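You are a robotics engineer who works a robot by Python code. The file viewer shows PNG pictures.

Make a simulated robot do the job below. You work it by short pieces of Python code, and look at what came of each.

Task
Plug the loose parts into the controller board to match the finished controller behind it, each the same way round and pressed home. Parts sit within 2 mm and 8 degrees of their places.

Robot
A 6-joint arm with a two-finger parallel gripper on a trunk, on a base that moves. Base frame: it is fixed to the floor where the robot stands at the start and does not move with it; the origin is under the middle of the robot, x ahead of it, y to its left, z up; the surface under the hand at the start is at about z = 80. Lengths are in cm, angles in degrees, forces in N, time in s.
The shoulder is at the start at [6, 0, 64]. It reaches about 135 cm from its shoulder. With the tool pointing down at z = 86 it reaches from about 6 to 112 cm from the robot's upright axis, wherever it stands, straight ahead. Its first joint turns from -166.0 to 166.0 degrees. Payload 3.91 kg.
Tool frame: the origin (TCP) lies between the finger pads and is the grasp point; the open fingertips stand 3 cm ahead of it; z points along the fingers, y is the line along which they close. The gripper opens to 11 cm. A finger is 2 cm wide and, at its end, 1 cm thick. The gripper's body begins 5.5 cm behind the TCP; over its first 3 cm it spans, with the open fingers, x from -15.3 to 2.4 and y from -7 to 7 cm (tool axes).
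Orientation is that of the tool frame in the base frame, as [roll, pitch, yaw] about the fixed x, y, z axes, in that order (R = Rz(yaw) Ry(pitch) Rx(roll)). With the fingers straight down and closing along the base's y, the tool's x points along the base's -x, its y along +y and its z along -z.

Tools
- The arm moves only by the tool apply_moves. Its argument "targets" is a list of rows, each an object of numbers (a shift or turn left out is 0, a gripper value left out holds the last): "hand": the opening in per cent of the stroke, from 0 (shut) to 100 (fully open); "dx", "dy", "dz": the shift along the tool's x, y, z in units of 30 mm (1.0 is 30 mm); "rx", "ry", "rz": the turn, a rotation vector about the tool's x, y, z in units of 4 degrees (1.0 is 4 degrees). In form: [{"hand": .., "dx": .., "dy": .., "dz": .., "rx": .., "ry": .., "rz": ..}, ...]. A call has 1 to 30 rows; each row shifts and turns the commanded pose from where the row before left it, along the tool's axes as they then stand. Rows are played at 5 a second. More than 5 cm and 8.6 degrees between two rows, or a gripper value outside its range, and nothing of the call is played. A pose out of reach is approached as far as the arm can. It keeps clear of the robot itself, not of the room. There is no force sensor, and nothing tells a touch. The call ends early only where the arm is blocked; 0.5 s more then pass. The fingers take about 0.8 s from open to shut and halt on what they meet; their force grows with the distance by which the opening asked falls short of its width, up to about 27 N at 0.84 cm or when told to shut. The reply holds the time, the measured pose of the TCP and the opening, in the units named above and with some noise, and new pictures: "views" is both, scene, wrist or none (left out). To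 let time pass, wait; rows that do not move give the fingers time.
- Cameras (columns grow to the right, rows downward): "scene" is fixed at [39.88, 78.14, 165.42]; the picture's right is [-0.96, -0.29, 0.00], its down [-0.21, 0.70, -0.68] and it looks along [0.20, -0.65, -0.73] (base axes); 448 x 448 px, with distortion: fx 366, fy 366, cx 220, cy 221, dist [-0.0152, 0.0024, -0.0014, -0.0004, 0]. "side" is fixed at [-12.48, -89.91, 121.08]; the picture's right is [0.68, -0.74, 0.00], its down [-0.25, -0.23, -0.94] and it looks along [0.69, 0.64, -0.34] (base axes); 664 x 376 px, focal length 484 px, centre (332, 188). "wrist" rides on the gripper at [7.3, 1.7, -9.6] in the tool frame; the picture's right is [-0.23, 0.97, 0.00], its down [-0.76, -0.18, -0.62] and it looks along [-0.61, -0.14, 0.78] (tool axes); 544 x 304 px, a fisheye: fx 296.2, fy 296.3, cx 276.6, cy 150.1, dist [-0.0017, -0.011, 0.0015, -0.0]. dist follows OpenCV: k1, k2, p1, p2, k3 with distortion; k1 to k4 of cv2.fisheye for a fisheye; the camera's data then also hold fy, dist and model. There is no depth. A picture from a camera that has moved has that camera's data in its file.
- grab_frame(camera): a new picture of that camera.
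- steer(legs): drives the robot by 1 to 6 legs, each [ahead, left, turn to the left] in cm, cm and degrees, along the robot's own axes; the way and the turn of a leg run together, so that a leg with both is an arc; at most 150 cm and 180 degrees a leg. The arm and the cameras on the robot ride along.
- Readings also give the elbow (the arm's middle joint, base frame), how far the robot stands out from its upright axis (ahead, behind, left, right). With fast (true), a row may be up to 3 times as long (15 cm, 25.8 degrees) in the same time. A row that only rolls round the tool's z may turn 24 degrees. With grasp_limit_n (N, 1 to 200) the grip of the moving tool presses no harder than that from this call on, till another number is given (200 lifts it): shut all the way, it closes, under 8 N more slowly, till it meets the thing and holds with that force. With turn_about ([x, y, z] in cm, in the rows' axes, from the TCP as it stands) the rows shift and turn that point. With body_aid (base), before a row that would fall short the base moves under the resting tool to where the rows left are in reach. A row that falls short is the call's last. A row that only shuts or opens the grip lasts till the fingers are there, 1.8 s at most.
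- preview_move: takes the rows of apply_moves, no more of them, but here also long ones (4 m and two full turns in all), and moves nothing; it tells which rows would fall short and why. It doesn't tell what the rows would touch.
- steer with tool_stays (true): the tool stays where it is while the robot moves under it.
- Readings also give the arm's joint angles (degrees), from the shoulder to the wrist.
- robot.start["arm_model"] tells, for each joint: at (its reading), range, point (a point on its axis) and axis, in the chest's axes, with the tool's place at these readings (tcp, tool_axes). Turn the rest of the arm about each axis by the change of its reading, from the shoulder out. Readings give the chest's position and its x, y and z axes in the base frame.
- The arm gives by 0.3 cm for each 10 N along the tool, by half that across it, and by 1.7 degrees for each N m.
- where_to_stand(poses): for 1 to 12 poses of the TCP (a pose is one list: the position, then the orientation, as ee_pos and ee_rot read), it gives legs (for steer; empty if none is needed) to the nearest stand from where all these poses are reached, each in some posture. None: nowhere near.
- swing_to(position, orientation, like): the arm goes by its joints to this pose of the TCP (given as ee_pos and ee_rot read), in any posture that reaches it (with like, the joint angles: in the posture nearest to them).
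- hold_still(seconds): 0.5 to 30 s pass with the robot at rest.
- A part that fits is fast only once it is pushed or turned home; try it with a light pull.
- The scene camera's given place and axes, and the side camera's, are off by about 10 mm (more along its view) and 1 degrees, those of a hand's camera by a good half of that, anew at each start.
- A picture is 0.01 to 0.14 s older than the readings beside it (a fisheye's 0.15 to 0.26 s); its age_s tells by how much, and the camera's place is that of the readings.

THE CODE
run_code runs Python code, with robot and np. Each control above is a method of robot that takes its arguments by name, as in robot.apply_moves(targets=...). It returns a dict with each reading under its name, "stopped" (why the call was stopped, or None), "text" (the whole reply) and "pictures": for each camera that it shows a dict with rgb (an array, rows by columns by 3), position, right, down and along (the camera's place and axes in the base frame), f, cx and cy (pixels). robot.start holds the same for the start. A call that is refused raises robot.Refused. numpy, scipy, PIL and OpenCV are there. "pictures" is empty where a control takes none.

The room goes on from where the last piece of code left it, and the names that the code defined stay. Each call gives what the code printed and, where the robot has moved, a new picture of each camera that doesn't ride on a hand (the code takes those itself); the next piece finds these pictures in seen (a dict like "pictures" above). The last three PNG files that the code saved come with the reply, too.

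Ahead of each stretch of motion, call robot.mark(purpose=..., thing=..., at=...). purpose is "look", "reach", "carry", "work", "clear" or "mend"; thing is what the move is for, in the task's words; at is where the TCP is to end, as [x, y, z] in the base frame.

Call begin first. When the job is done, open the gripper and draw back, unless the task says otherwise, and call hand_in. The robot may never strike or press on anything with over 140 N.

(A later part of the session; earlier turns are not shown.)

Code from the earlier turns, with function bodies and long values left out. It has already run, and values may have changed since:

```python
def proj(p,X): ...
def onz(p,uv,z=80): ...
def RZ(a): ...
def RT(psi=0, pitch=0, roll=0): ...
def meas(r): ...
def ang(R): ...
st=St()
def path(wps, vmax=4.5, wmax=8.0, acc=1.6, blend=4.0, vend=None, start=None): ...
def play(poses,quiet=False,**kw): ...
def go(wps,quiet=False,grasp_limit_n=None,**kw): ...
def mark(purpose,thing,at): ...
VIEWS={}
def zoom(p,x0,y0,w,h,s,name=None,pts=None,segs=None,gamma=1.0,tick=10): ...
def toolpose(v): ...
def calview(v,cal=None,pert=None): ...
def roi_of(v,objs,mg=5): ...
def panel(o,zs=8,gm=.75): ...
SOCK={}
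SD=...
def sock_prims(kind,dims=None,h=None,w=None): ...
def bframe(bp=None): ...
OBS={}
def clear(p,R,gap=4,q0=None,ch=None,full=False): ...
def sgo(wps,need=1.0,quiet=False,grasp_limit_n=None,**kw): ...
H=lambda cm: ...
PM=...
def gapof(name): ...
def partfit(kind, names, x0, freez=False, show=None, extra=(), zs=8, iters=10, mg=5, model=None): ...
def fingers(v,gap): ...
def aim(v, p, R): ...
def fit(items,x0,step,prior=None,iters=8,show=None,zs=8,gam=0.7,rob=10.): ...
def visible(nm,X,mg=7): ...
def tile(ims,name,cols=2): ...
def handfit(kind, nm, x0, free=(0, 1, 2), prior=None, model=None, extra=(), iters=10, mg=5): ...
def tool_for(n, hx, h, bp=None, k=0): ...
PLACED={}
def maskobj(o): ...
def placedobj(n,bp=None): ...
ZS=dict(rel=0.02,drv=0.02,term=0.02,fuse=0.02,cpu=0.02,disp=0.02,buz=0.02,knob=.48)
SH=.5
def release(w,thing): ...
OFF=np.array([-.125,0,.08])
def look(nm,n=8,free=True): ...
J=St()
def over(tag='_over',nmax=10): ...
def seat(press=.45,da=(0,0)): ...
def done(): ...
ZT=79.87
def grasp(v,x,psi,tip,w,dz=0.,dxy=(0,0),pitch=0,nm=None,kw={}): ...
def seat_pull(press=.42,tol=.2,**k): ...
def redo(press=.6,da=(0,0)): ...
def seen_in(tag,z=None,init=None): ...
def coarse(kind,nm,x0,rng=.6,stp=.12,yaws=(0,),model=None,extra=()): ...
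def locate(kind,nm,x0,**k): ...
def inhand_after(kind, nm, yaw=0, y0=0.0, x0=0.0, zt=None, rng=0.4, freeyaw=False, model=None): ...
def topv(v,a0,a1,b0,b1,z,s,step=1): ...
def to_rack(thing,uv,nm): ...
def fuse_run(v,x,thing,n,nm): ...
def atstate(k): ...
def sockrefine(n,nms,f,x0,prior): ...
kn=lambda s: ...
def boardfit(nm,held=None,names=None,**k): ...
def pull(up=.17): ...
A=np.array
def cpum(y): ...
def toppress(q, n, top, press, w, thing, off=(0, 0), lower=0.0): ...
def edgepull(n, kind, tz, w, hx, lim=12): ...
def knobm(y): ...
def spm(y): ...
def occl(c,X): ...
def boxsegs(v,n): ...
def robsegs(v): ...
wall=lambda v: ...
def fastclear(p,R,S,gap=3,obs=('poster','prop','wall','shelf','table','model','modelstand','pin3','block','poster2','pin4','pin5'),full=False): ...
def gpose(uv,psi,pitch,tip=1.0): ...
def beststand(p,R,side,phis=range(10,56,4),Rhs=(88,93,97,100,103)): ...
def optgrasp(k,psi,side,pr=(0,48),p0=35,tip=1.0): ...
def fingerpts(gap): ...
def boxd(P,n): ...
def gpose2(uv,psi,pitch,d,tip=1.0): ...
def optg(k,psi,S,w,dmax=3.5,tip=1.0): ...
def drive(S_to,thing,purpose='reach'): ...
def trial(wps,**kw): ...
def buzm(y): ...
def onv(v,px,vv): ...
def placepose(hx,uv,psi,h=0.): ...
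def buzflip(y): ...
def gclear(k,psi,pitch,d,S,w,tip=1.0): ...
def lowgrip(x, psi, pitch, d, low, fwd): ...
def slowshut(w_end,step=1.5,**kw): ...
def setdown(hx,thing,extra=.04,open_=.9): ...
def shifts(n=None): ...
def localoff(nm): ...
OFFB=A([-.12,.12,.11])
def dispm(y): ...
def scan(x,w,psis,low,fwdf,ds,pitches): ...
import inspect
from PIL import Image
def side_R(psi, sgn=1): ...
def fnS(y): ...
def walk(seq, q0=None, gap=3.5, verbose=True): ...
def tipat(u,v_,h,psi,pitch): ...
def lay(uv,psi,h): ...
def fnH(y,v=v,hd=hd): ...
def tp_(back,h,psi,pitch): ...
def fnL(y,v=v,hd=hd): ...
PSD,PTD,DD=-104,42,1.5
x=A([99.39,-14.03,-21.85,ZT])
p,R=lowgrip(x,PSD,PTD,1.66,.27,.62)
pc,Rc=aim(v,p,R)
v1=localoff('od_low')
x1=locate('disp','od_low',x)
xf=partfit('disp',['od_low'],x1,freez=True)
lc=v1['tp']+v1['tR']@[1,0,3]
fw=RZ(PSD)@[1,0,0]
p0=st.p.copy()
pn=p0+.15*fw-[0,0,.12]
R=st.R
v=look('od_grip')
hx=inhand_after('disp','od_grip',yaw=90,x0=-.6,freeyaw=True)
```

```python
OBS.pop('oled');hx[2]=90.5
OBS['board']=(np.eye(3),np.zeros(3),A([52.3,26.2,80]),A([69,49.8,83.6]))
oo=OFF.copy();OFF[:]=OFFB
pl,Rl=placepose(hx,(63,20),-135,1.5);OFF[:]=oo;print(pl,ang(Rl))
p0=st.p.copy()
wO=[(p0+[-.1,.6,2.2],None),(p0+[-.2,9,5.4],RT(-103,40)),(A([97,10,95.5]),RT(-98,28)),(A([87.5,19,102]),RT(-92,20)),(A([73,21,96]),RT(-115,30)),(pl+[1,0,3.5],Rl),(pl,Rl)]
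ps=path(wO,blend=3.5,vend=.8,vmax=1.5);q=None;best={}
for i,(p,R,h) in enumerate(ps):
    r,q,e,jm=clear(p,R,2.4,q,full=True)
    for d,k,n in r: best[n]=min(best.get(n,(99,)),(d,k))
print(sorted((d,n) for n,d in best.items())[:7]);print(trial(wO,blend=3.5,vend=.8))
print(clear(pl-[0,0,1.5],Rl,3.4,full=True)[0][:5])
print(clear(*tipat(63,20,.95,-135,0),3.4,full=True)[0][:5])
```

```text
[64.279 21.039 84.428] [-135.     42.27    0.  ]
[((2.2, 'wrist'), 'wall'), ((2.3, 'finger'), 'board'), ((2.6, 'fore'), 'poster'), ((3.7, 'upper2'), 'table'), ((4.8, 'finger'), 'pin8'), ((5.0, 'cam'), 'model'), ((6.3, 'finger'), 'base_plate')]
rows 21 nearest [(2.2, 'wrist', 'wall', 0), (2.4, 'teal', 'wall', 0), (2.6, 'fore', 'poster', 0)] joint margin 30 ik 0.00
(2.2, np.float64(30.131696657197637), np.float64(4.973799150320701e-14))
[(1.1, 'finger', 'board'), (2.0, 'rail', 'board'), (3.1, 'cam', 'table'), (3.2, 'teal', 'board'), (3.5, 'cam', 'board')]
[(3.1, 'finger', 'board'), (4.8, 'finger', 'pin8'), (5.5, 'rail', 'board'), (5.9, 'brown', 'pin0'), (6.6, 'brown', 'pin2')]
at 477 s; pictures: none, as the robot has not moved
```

```python
mark('carry','display',pl-[0,0,1.5])
OFF[:]=OFFB
sgo(wO,need=1.8,blend=3.5,vend=.7,acc=1.2)
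v=look('od_lay');print(st.last['finger_gap'])
hx2=handfit('disp','od_lay',hx,free=(0,1,2,3,4),prior=[.15,.05,2,.1,5]);tile(panel(fit.out[0],10),'c.png')
Image.fromarray(VIEWS['od_lay']['rgb'].astype(np.uint8)).resize((1088,608),Image.BICUBIC).save('a.png')
```

```text
rows 21 nearest [(2.2, 'wrist', 'wall', 0), (2.3, 'teal', 'wall', 0), (2.6, 'fore', 'poster', 0)] joint margin 30 ik 0.00
t481.5 n21 cmd [64.279 21.039 84.428] [-135.     42.27    0.  ] err [-0.144  0.302  0.112] [ 0.291  0.336 -0.104] gap 2.29
2.29
in hand [-0.982 -0.017 90.623  3.307 42.183] sd [0.007 0.005 0.154 0.011 0.084] rms 6.5
at 482 s; pictures: scene, side, c.png, a.png
```

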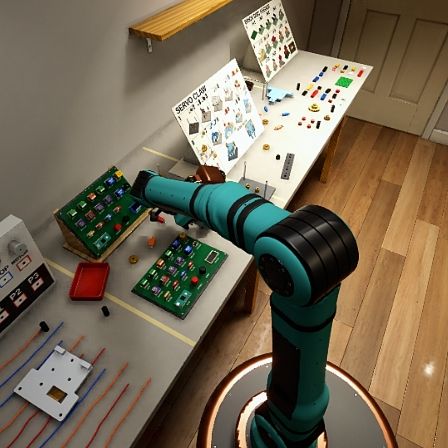

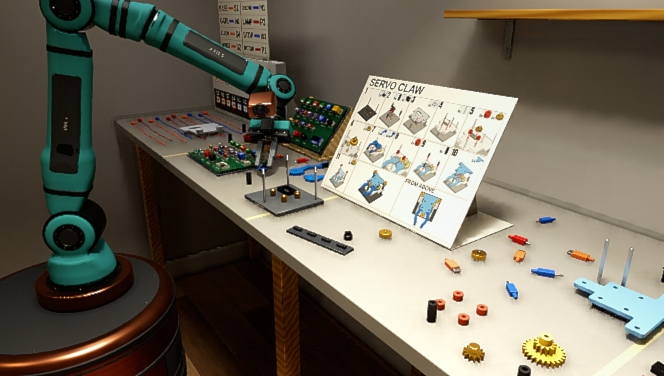

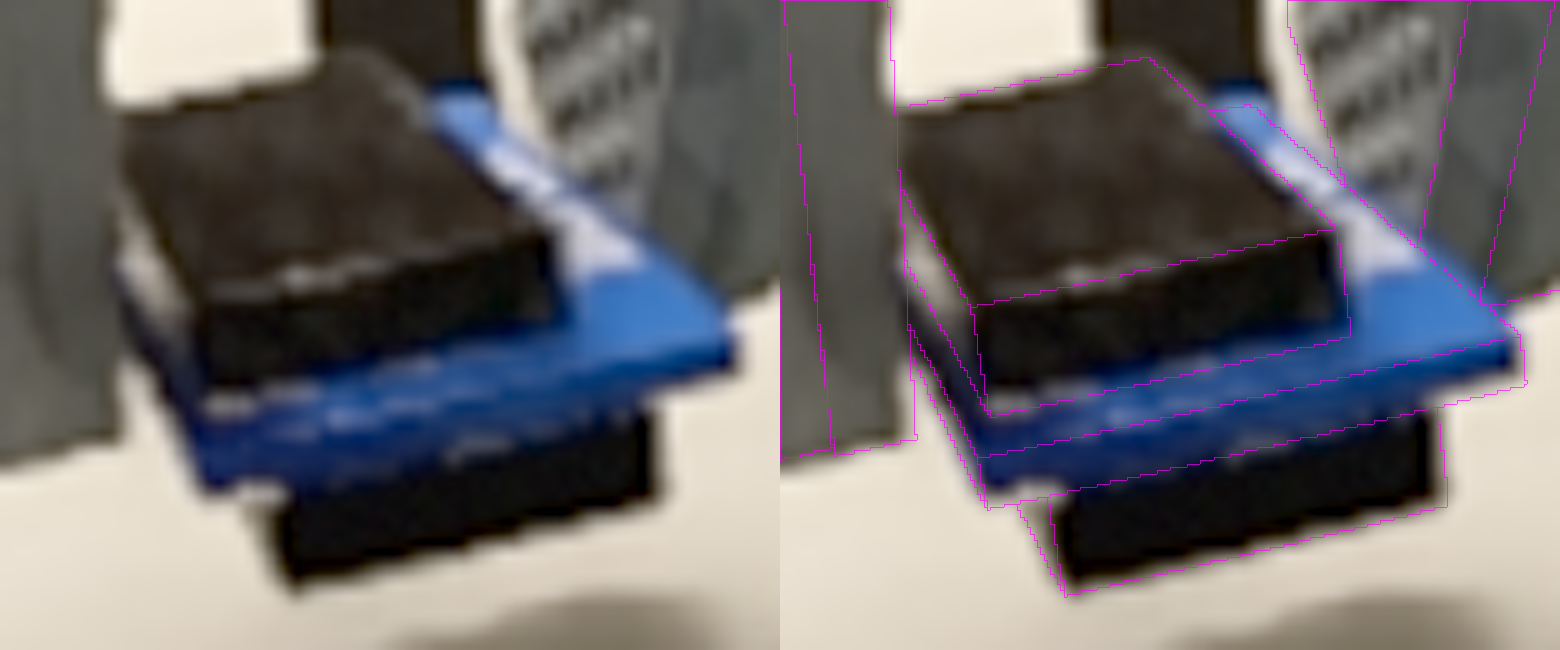

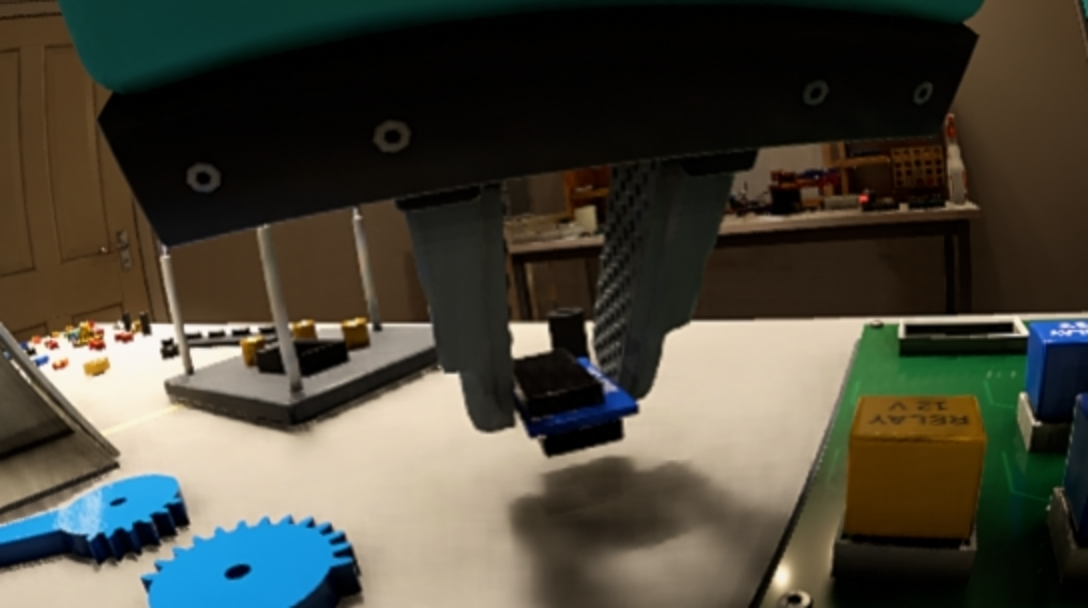

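```python
mark('carry','display',st.p-[0,0,1.5])
setdown(hx,'display',extra=.03,open_=1.4)
xD=A([63,20.05,-45+.6,ZT]);aD=RZ(-45)@[1,0,0]
pv_,Rv=tipat(xD[0]+.245*aD[0],xD[1]+.245*aD[1],1.5,-135,0);pv_=pv_-OFF
mark('reach','display',pv_-[0,0,.5])
tip0=st.p+st.R@[0,0,3];tip1=pv_+Rv@[0,0,3];ps=[]
for t in(.1,.28,.47,.66,.85,1):
    R=RT(-135,42.27*(1-t));ps.append((tip0+t*(tip1-tip0)-R@[0,0,3],R,st.hand))
play(ps)
v=look('od_up');x=locate('disp','od_up',xD,rng=.4)
```

```text
foot over table 1.50
t486.5 n6 cmd [63.293 19.757 84.26 ] [-135.   -0.    0.] err [-0.237  0.21   0.09 ] [0.07  0.354 0.199] gap 3.69
disp [ 63.206  20.376 -44.696  79.87 ] sd [0.002 0.002 0.076] rms 5.1
at 487 s; pictures: scene, side, b.png
```

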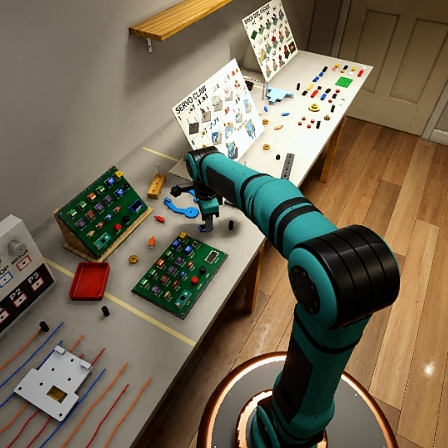

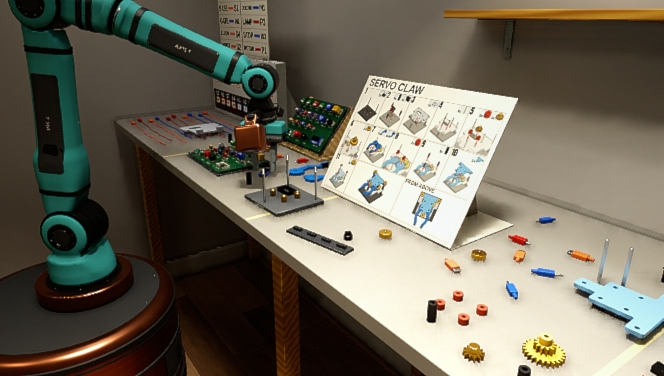

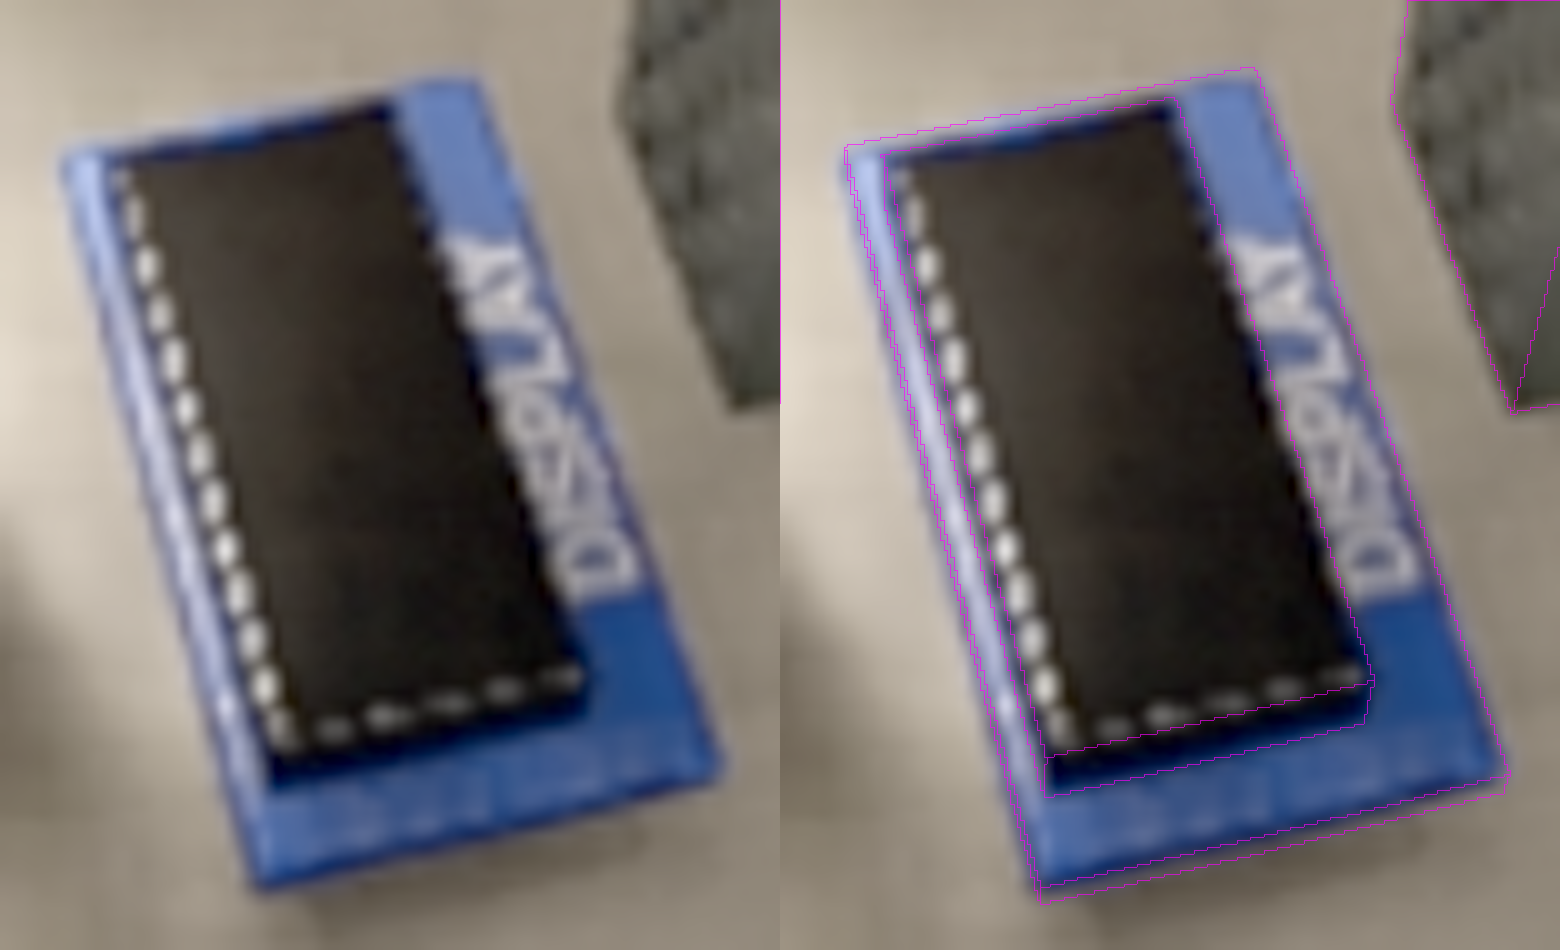

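```python
order=list(PLACED);FULL=dict(PLACED)
def viewq(nm,skip=()):
    n=nm[:-5];i=order.index(n);PLACED.clear();PLACED.update({k:FULL[k] for k in order[:i]})
    try:
        names=[m for m in SOCK if m!=n and m not in skip and not(SOCK[m][2]=='knob' and m not in PLACED)]
        q=boardfit(nm,None,names=names,nmax=10,quiet=True);oc=[maskobj(placedobj(m)) for m in PLACED]+[maskobj(fingers(q,gapof(nm)))]
    finally:
        PLACED.clear();PLACED.update(FULL)
    return q,oc,fit.rms
Rb_,tb=bframe();P_=[]
for n in('disp','buz'):
    for nm in['rel1_over','speed_over','drv2_over','rel3_over','out4_over','grip_over','drv4_over','out2_over']:
        X=tb+Rb_@[*SOCK[n][:2],SH]
        if not visible(nm,X,16): continue
        q,oc,r=viewq(nm,('disp','buz'))
        fn=lambda x:(q,[(Rb_,tb+Rb_@[x[0],x[1],0],sock_prims(n,dims=x[2:4]),'s')]+oc)
        x0=np.r_[SOCK[n][:2],SD[n]]
        y=fit([(fn,roi_of(q,fn(x0)[1][:1],5))],x0,.025,prior=[.3,.3,.1,.1],iters=10);print(n,nm,y,'rms %.1f %.1f'%(r,fit.rms));P_.append(panel(fit.out[0],4)[1])
tile(P_,'b.png',cols=5)
```

```text
disp rel1_over [-5.068 -7.986  2.215  4.297] rms 6.3 6.2
buz speed_over [ 1.537 -9.56   1.367  1.592] rms 7.3 11.5
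buz rel3_over [ 1.554 -9.581  1.359  1.69 ] rms 6.4 7.9
at 487 s; pictures: b.png
```

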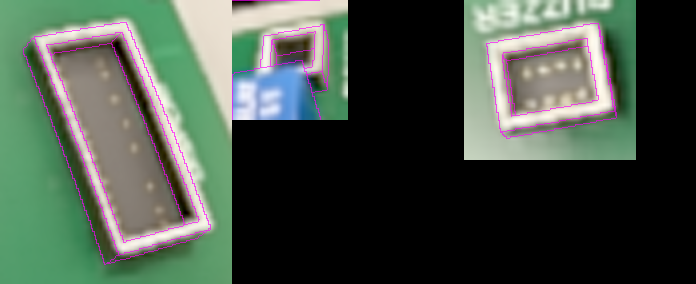

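```python
SOCK['disp'][:2]=[-5.07,-7.965];SOCK['buz'][:2]=[1.565,-9.575];SD['disp']=[2.235,4.28]
aD=RZ(x[2])@[1,0,0];R=RT(x[2]-90,0);c=A([x[0],x[1],ZT+.96])+.245*aD
p,R=aim(v,c-R@[0,0,3],R);print(p-st.p)
p0=st.p.copy()
play([(p0+.6*(p-p0),R,H(3.2)),(p,R,H(2.9)),(p,R,0.)])
v=look('od_g2')
hx=inhand_after('disp','od_g2',yaw=90,y0=-.245,x0=0,freeyaw=True)
```

```text
[ 0.218  0.296 -0.546]
t488.4 n3 cmd [63.511 20.052 83.714] [-134.861   -0.179   -0.242] err [-0.11   0.12   0.246] [-0.027  0.369  0.061] gap 1.55
in hand [-0.082 -0.245 88.928  3.981 -0.179] slide [-0.085 -1.072] tips over foot 0.98 rms 4.8 gap 1.54
at 489 s; pictures: scene, side, c.png
```

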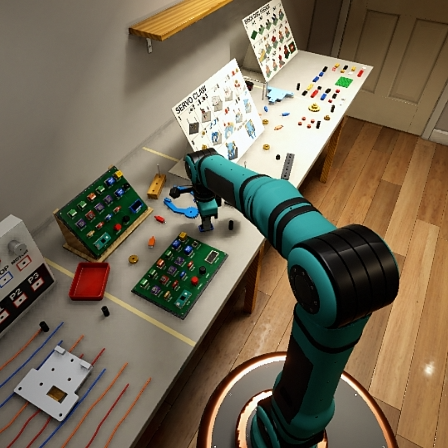

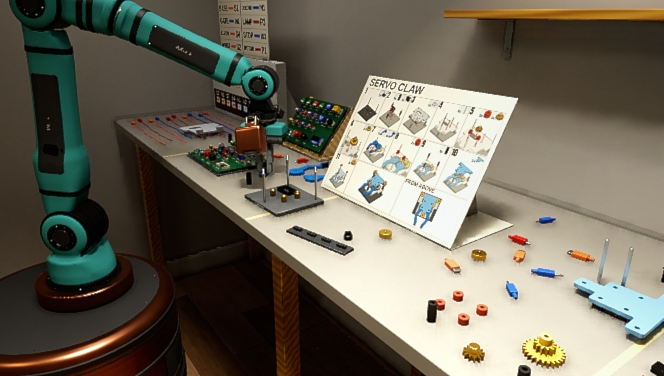

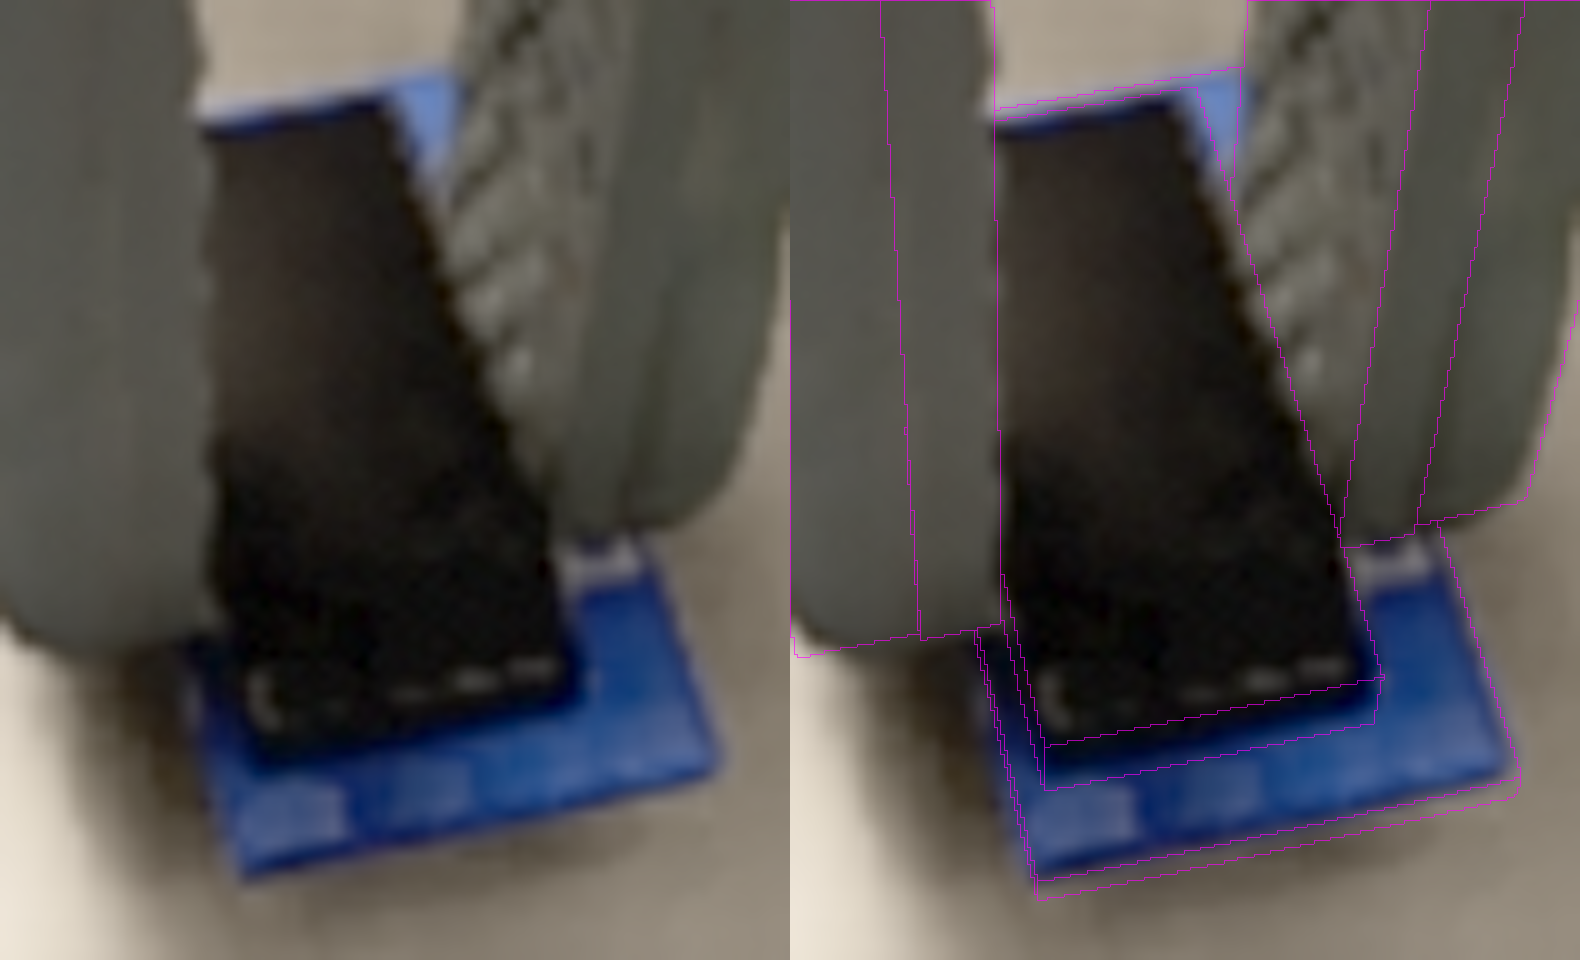

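```python
print(st.p,ang(st.R),st.last['finger_gap'],hx)
OBS.pop('board',None);hx[2]=89.6;ZS.setdefault('disp',.03)
p,R=tool_for('disp',hx,2.1)
via=[(st.p+[0,0,5.2],None)]
J.thing,J.kind,J.n,J.hx,J.k='display','disp','disp',np.array(hx,float),0
mark('carry','display',p-[0,0,2.1])
sgo(via+[(p-OFF+[0,0,1.8],R),(p-OFF,R)],need=1.0,blend=3,vend=.7)
q=over()
hx2=handfit('disp',J.nm,hx,free=(0,1,2,4),prior=[.3,.1,2,.15,3]);tile(panel(fit.out[0],10),'c.png')
```

```text
[63.511 20.052 83.714] [-134.861   -0.179   -0.242] 1.54 [-0.082 -0.245 88.928  3.981 -0.179]
rows 12 nearest [(5.4, 'finger', 'pin8', 0), (5.7, 'brown', 'pin0', 0), (6.8, 'brown', 'pin2', 0)] joint margin 23 ik 0.00
t491.6 n12 cmd [55.909 29.751 87.218] [-89.749  -0.179   0.   ] err [-0.273  0.212  0.242] [-0.081  0.4    0.05 ] gap 1.54
board 5 [-0.031 -0.004  0.13   0.266  0.095 -0.149] sd [0.004 0.005 0.006 0.037 0.028 0.023] rms 7.2
gap 1.54 seen-cmd [-0.192  0.135  0.285]
foot vs socket (a,b,h) [-0.105  0.029  2.278] yaw,pitch,roll [-0.071  0.474  0.203]
in hand [-0.078 -0.165 90.279  3.981  2.804] sd [0.005 0.003 0.134 0.196] rms 8.0
at 492 s; pictures: scene, side, b.png, a.png, c.png
```

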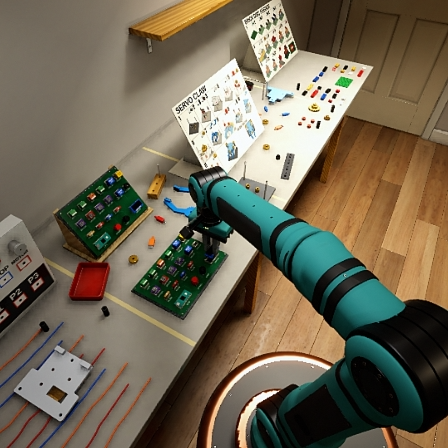

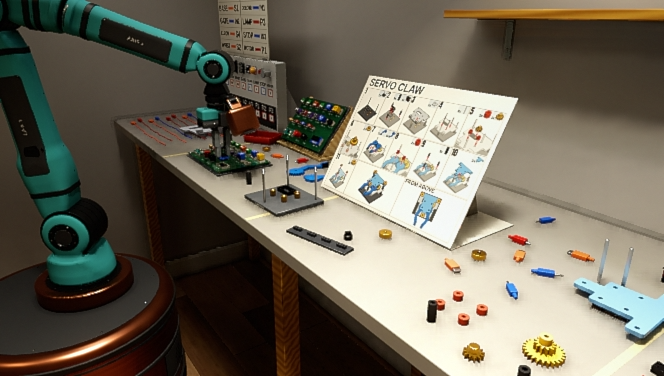

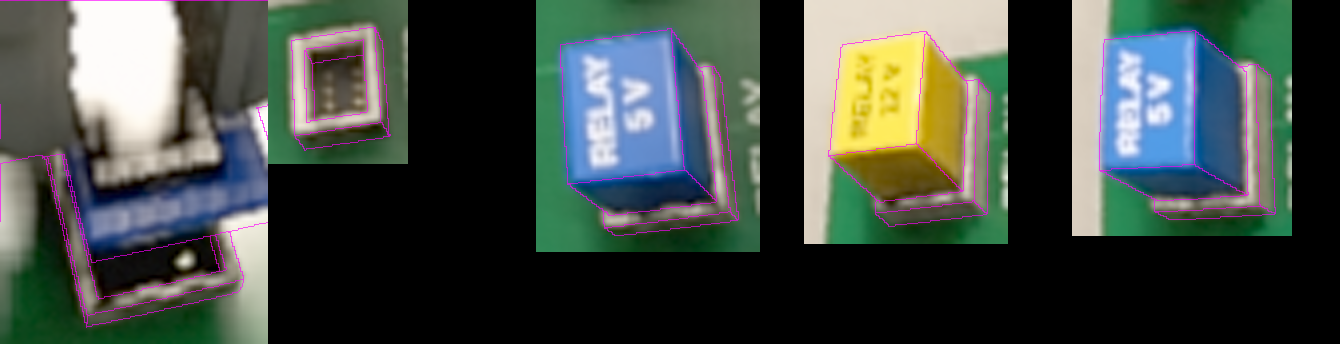

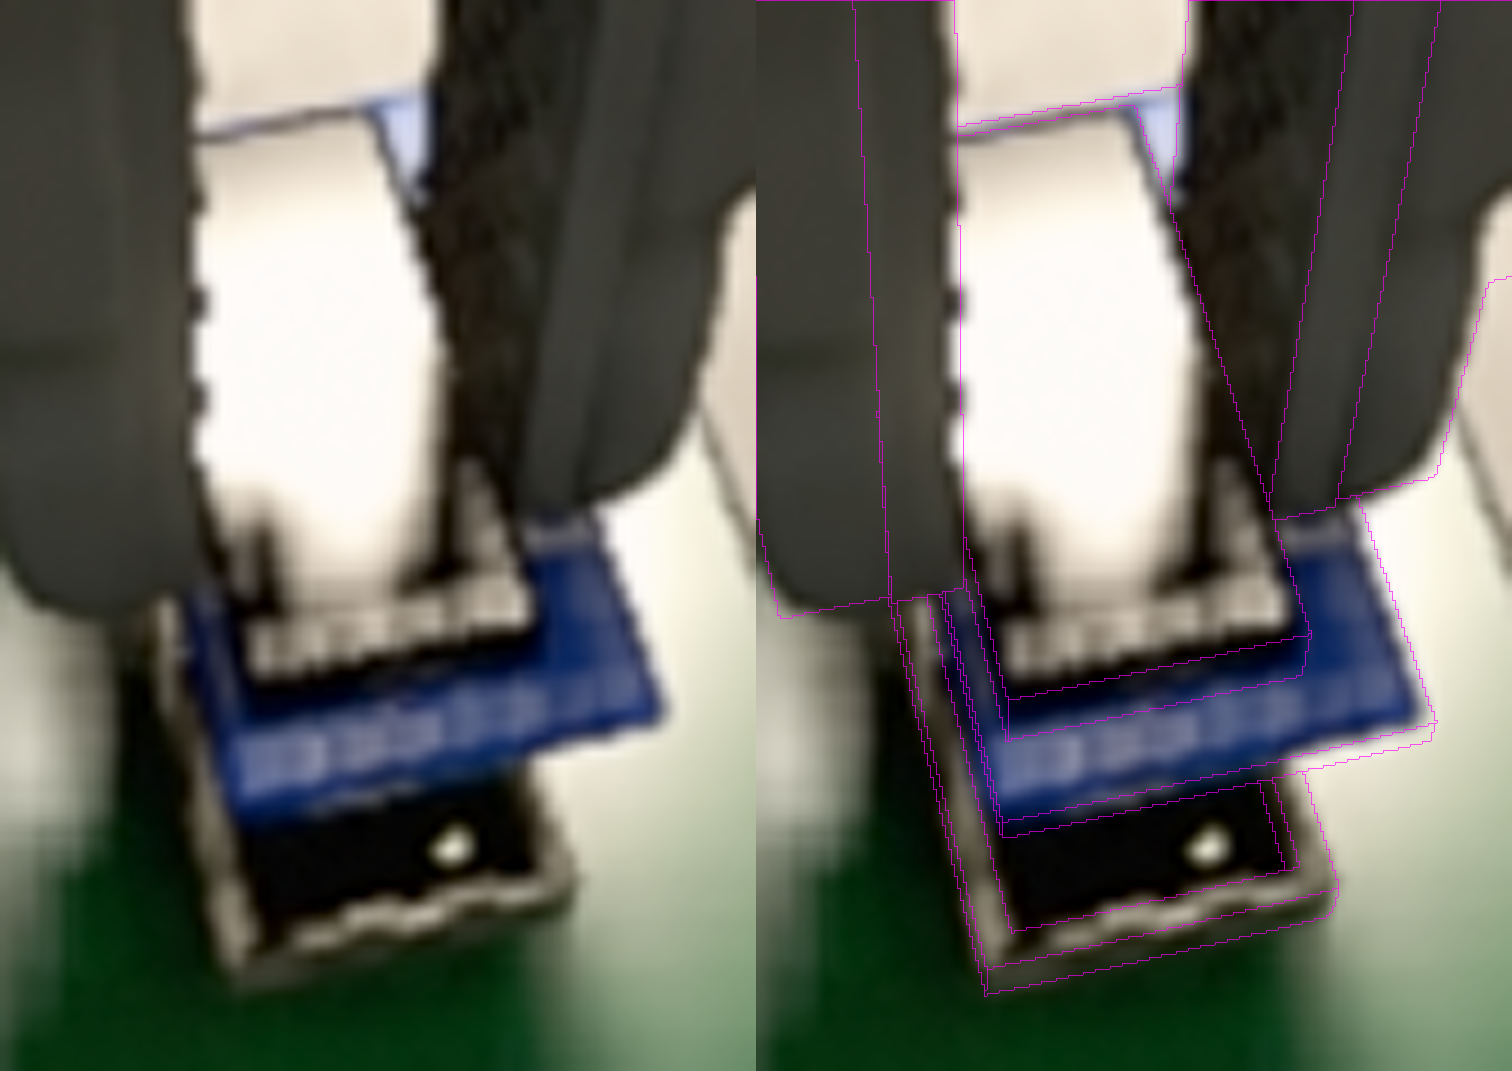

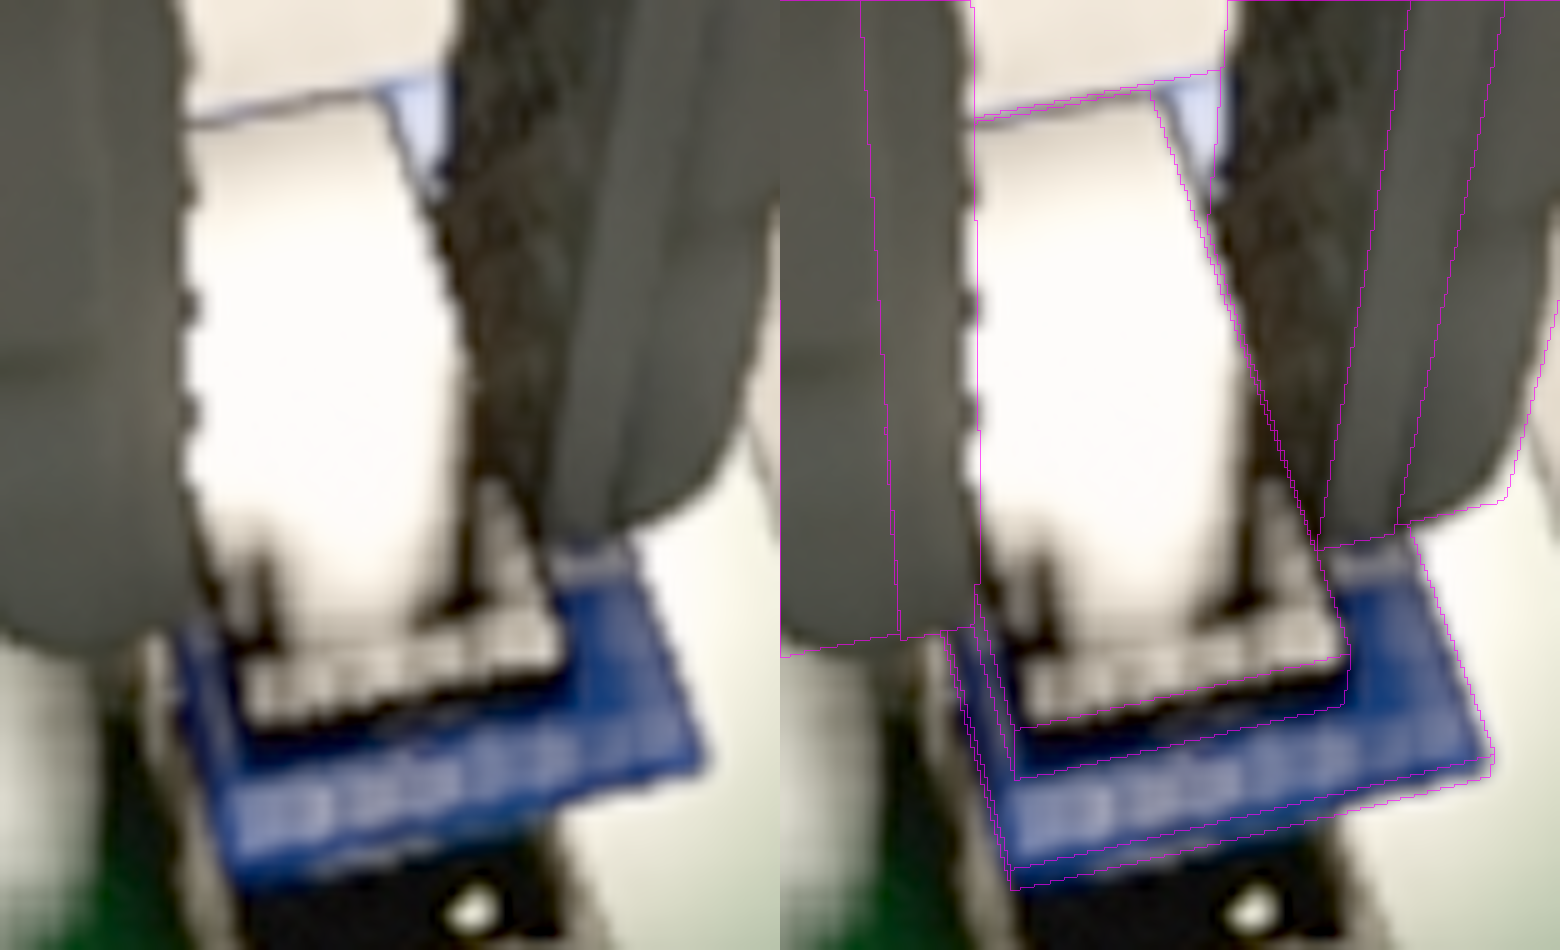

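```python
J.hx=A([-.06,-.21,90,3.98,0.])
seat_pull(.62);shifts()
```

```text
t494.0 n8 cmd [55.946 29.769 84.352] [-90.075   0.207  -0.472] err [-0.311  0.346  1.008] [0.107 0.172 0.276] gap 1.54
foot vs socket (a,b,h) [-0.004  0.115  0.181] yaw,pitch,roll [ 0.175 -0.032  0.313]
give [-0.005  0.094  0.771] by readings 0.77 rms 6.6 gap 1.54 tool over board 4.161
foot vs socket (a,b,h) [-0.011  0.128  0.198] yaw,pitch,roll [ 0.188 -0.067  0.559]
give [-0.015  0.09  -0.153] by readings -0.17 rms 6.9 gap 1.54 tool over board 4.177
rose by 0.017 picture shift [0. 0.]
[('rel1', 0.0, 0.0, [0.9, 0.6]), ('rel2', 0.0, 0.0, [0.8, 0.8]), ('rel3', 0.0, 0.0, [0.6, 0.7]), ('buz', 0.0, 0.0, [0.5, 0.9])]
at 496 s; pictures: scene, side, a.png, c.png
```

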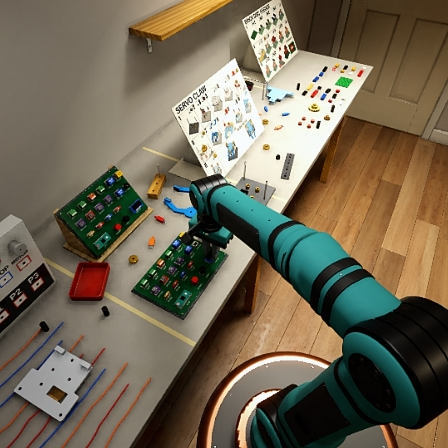

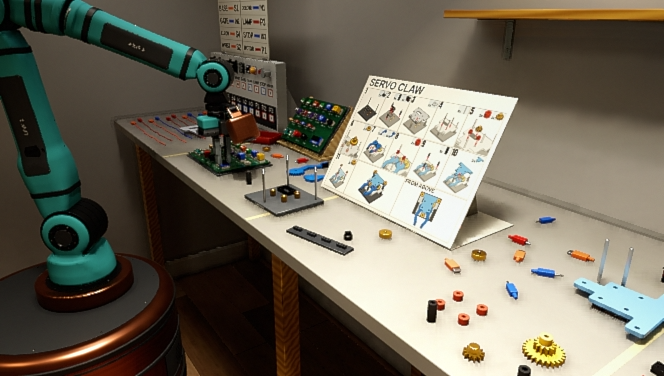

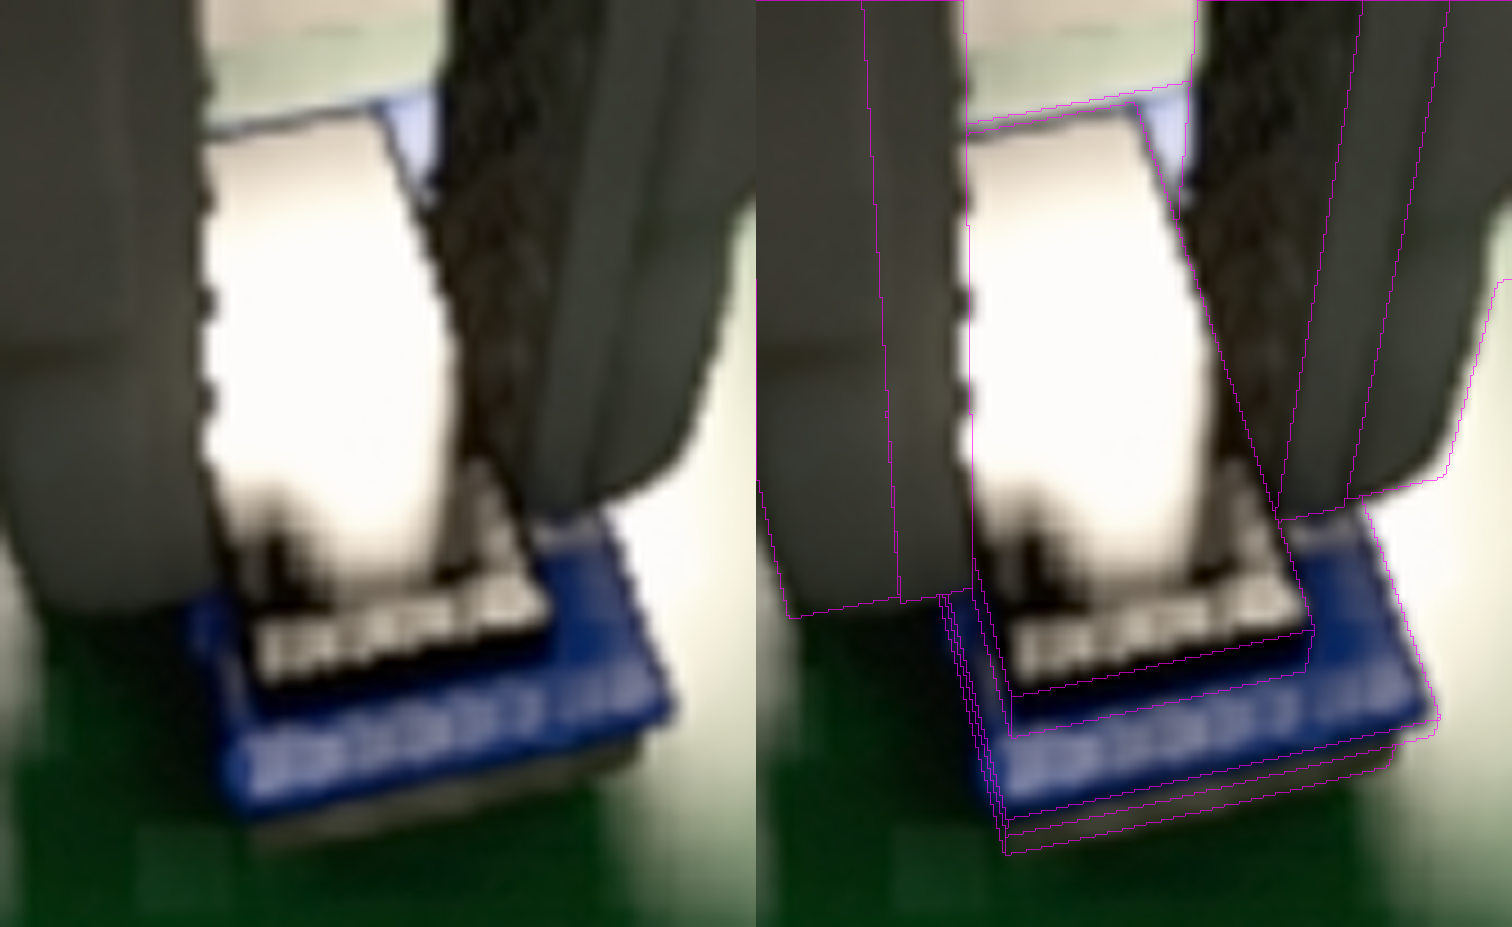

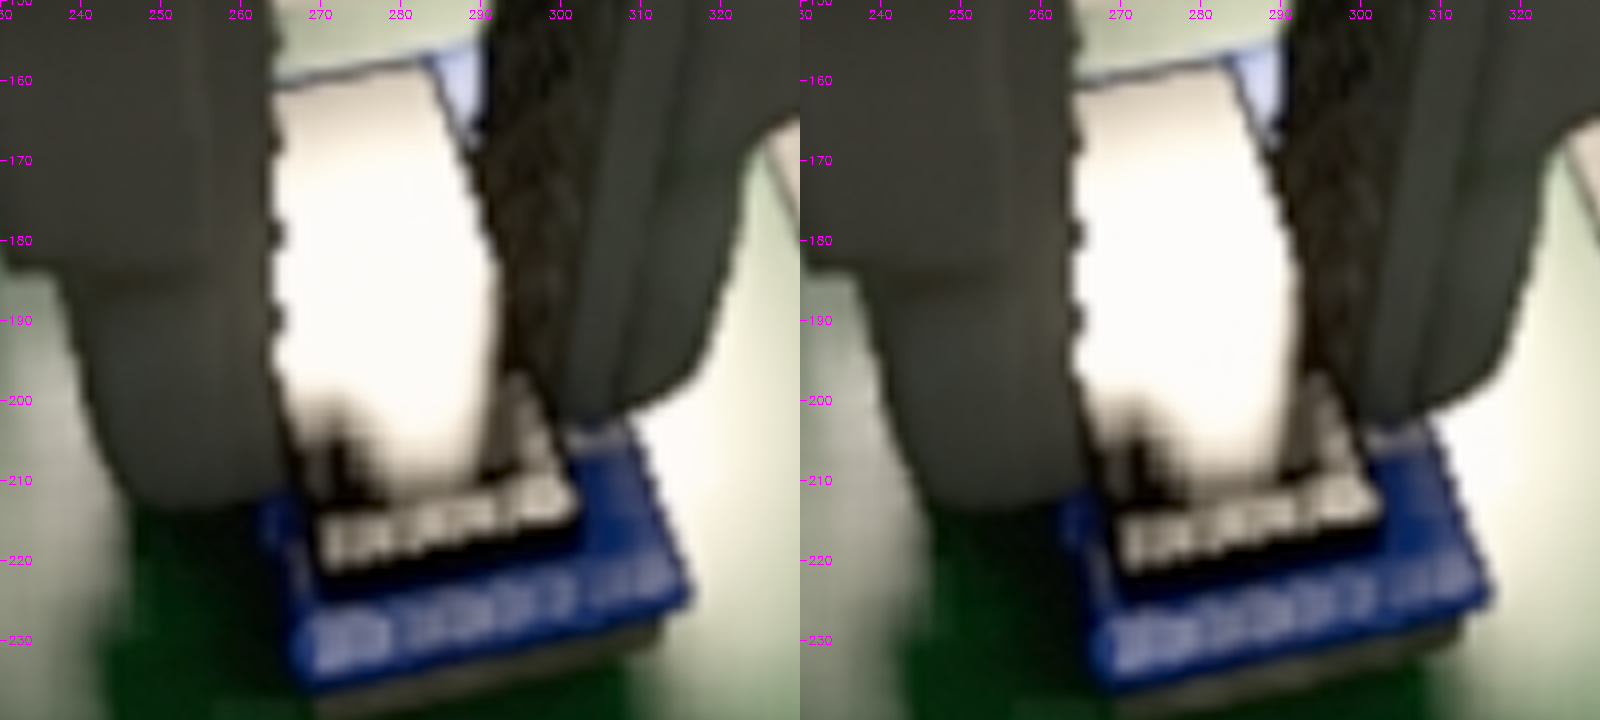

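```python
print(list(VIEWS)[-95:])
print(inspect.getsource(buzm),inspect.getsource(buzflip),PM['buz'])
P_=[]
for nm in VIEWS:
    try: vv=calview(VIEWS[nm])
    except Exception: continue
    X=A([57.93,-23.72,ZT+.8]);d=np.linalg.norm(X-vv['position'])
    if d<32 and (X-vv['position'])@vv['along']>0:
        c=proj(vv,X)[0]
        if 10<c[0]<534 and 10<c[1]<296: print(nm,c.round(),round(d,1))
```

```text
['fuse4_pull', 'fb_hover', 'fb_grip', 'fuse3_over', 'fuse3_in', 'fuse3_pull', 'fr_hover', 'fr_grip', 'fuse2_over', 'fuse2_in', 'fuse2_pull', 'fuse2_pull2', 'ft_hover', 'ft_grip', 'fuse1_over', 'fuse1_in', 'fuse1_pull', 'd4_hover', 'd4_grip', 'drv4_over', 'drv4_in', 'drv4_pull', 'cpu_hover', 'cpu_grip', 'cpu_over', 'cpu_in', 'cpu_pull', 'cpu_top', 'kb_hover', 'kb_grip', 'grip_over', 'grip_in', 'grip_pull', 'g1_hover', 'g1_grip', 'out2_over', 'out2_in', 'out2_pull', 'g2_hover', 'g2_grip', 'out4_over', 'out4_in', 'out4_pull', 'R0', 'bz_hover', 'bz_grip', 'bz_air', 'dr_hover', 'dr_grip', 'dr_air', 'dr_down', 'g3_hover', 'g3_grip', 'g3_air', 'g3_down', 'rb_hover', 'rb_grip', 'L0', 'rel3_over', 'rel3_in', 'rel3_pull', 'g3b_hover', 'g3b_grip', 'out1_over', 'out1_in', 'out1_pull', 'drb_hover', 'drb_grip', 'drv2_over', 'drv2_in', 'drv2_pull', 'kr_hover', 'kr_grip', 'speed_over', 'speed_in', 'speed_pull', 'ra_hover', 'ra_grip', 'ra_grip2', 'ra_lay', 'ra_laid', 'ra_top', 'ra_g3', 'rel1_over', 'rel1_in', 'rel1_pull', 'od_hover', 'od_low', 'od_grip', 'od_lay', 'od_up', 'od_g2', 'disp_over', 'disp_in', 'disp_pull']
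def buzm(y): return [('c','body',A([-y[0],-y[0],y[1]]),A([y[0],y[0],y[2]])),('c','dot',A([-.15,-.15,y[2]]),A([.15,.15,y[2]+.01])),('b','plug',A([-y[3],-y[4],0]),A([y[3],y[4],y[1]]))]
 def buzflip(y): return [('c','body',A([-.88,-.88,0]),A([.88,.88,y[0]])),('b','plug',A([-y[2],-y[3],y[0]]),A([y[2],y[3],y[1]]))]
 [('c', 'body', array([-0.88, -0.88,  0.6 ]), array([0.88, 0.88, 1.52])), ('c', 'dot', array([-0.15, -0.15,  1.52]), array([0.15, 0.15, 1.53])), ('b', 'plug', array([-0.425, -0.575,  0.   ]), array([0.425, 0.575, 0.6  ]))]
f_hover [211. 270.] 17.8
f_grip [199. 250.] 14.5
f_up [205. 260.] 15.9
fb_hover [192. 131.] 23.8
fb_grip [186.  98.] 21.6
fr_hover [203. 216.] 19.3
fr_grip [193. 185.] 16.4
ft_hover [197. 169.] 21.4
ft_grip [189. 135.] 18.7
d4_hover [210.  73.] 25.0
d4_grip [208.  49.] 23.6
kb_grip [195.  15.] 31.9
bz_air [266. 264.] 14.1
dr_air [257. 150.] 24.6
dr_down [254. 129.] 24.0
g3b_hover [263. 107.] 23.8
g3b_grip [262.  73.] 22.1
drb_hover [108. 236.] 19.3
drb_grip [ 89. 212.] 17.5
at 496 s; pictures: none, as the robot has not moved
```

```python
def crop(nm,X,r=22,s=8,g=.5):
    vv=calview(VIEWS[nm]);c=proj(vv,A(X))[0];x0=int(np.clip(c[0]-r,0,544-2*r));y0=int(np.clip(c[1]-r,0,304-2*r));return zoom(VIEWS[nm],x0,y0,2*r,2*r,s,gamma=g)
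XB=[57.93,-23.72,ZT+.8]
vv=calview(VIEWS['bz_grip']);tipb=vv['tp']+vv['tR']@[0,0,3]
tile([crop('bz_hover',tipb,26,7),crop('bz_grip',tipb,26,7),crop('bz_air',XB,26,7),crop('drb_hover',XB,26,7),crop('drb_grip',XB,26,7),crop('g3b_hover',XB,26,7)],'a.png',cols=3)
Ro,t,lo,hi=OBS['model'];Xm=t+Ro@[1.57,-9.57,1.2];L=[]
for nm in VIEWS:
    try: vv=calview(VIEWS[nm])
    except Exception: continue
    d=np.linalg.norm(Xm-vv['position'])
    if d<45 and (Xm-vv['position'])@vv['along']>0:
        c=proj(vv,Xm)[0]
        if 10<c[0]<534 and 10<c[1]<296 and visible(nm,Xm,5): L.append((round(d,1),nm))
print(sorted(L))
tile([crop(nm,Xm,20,9) for d,nm in sorted(L)[:6]],'b.png',cols=3)
```

```text
[(np.float64(20.2), 'C2')]
at 496 s; pictures: a.png, b.png
```

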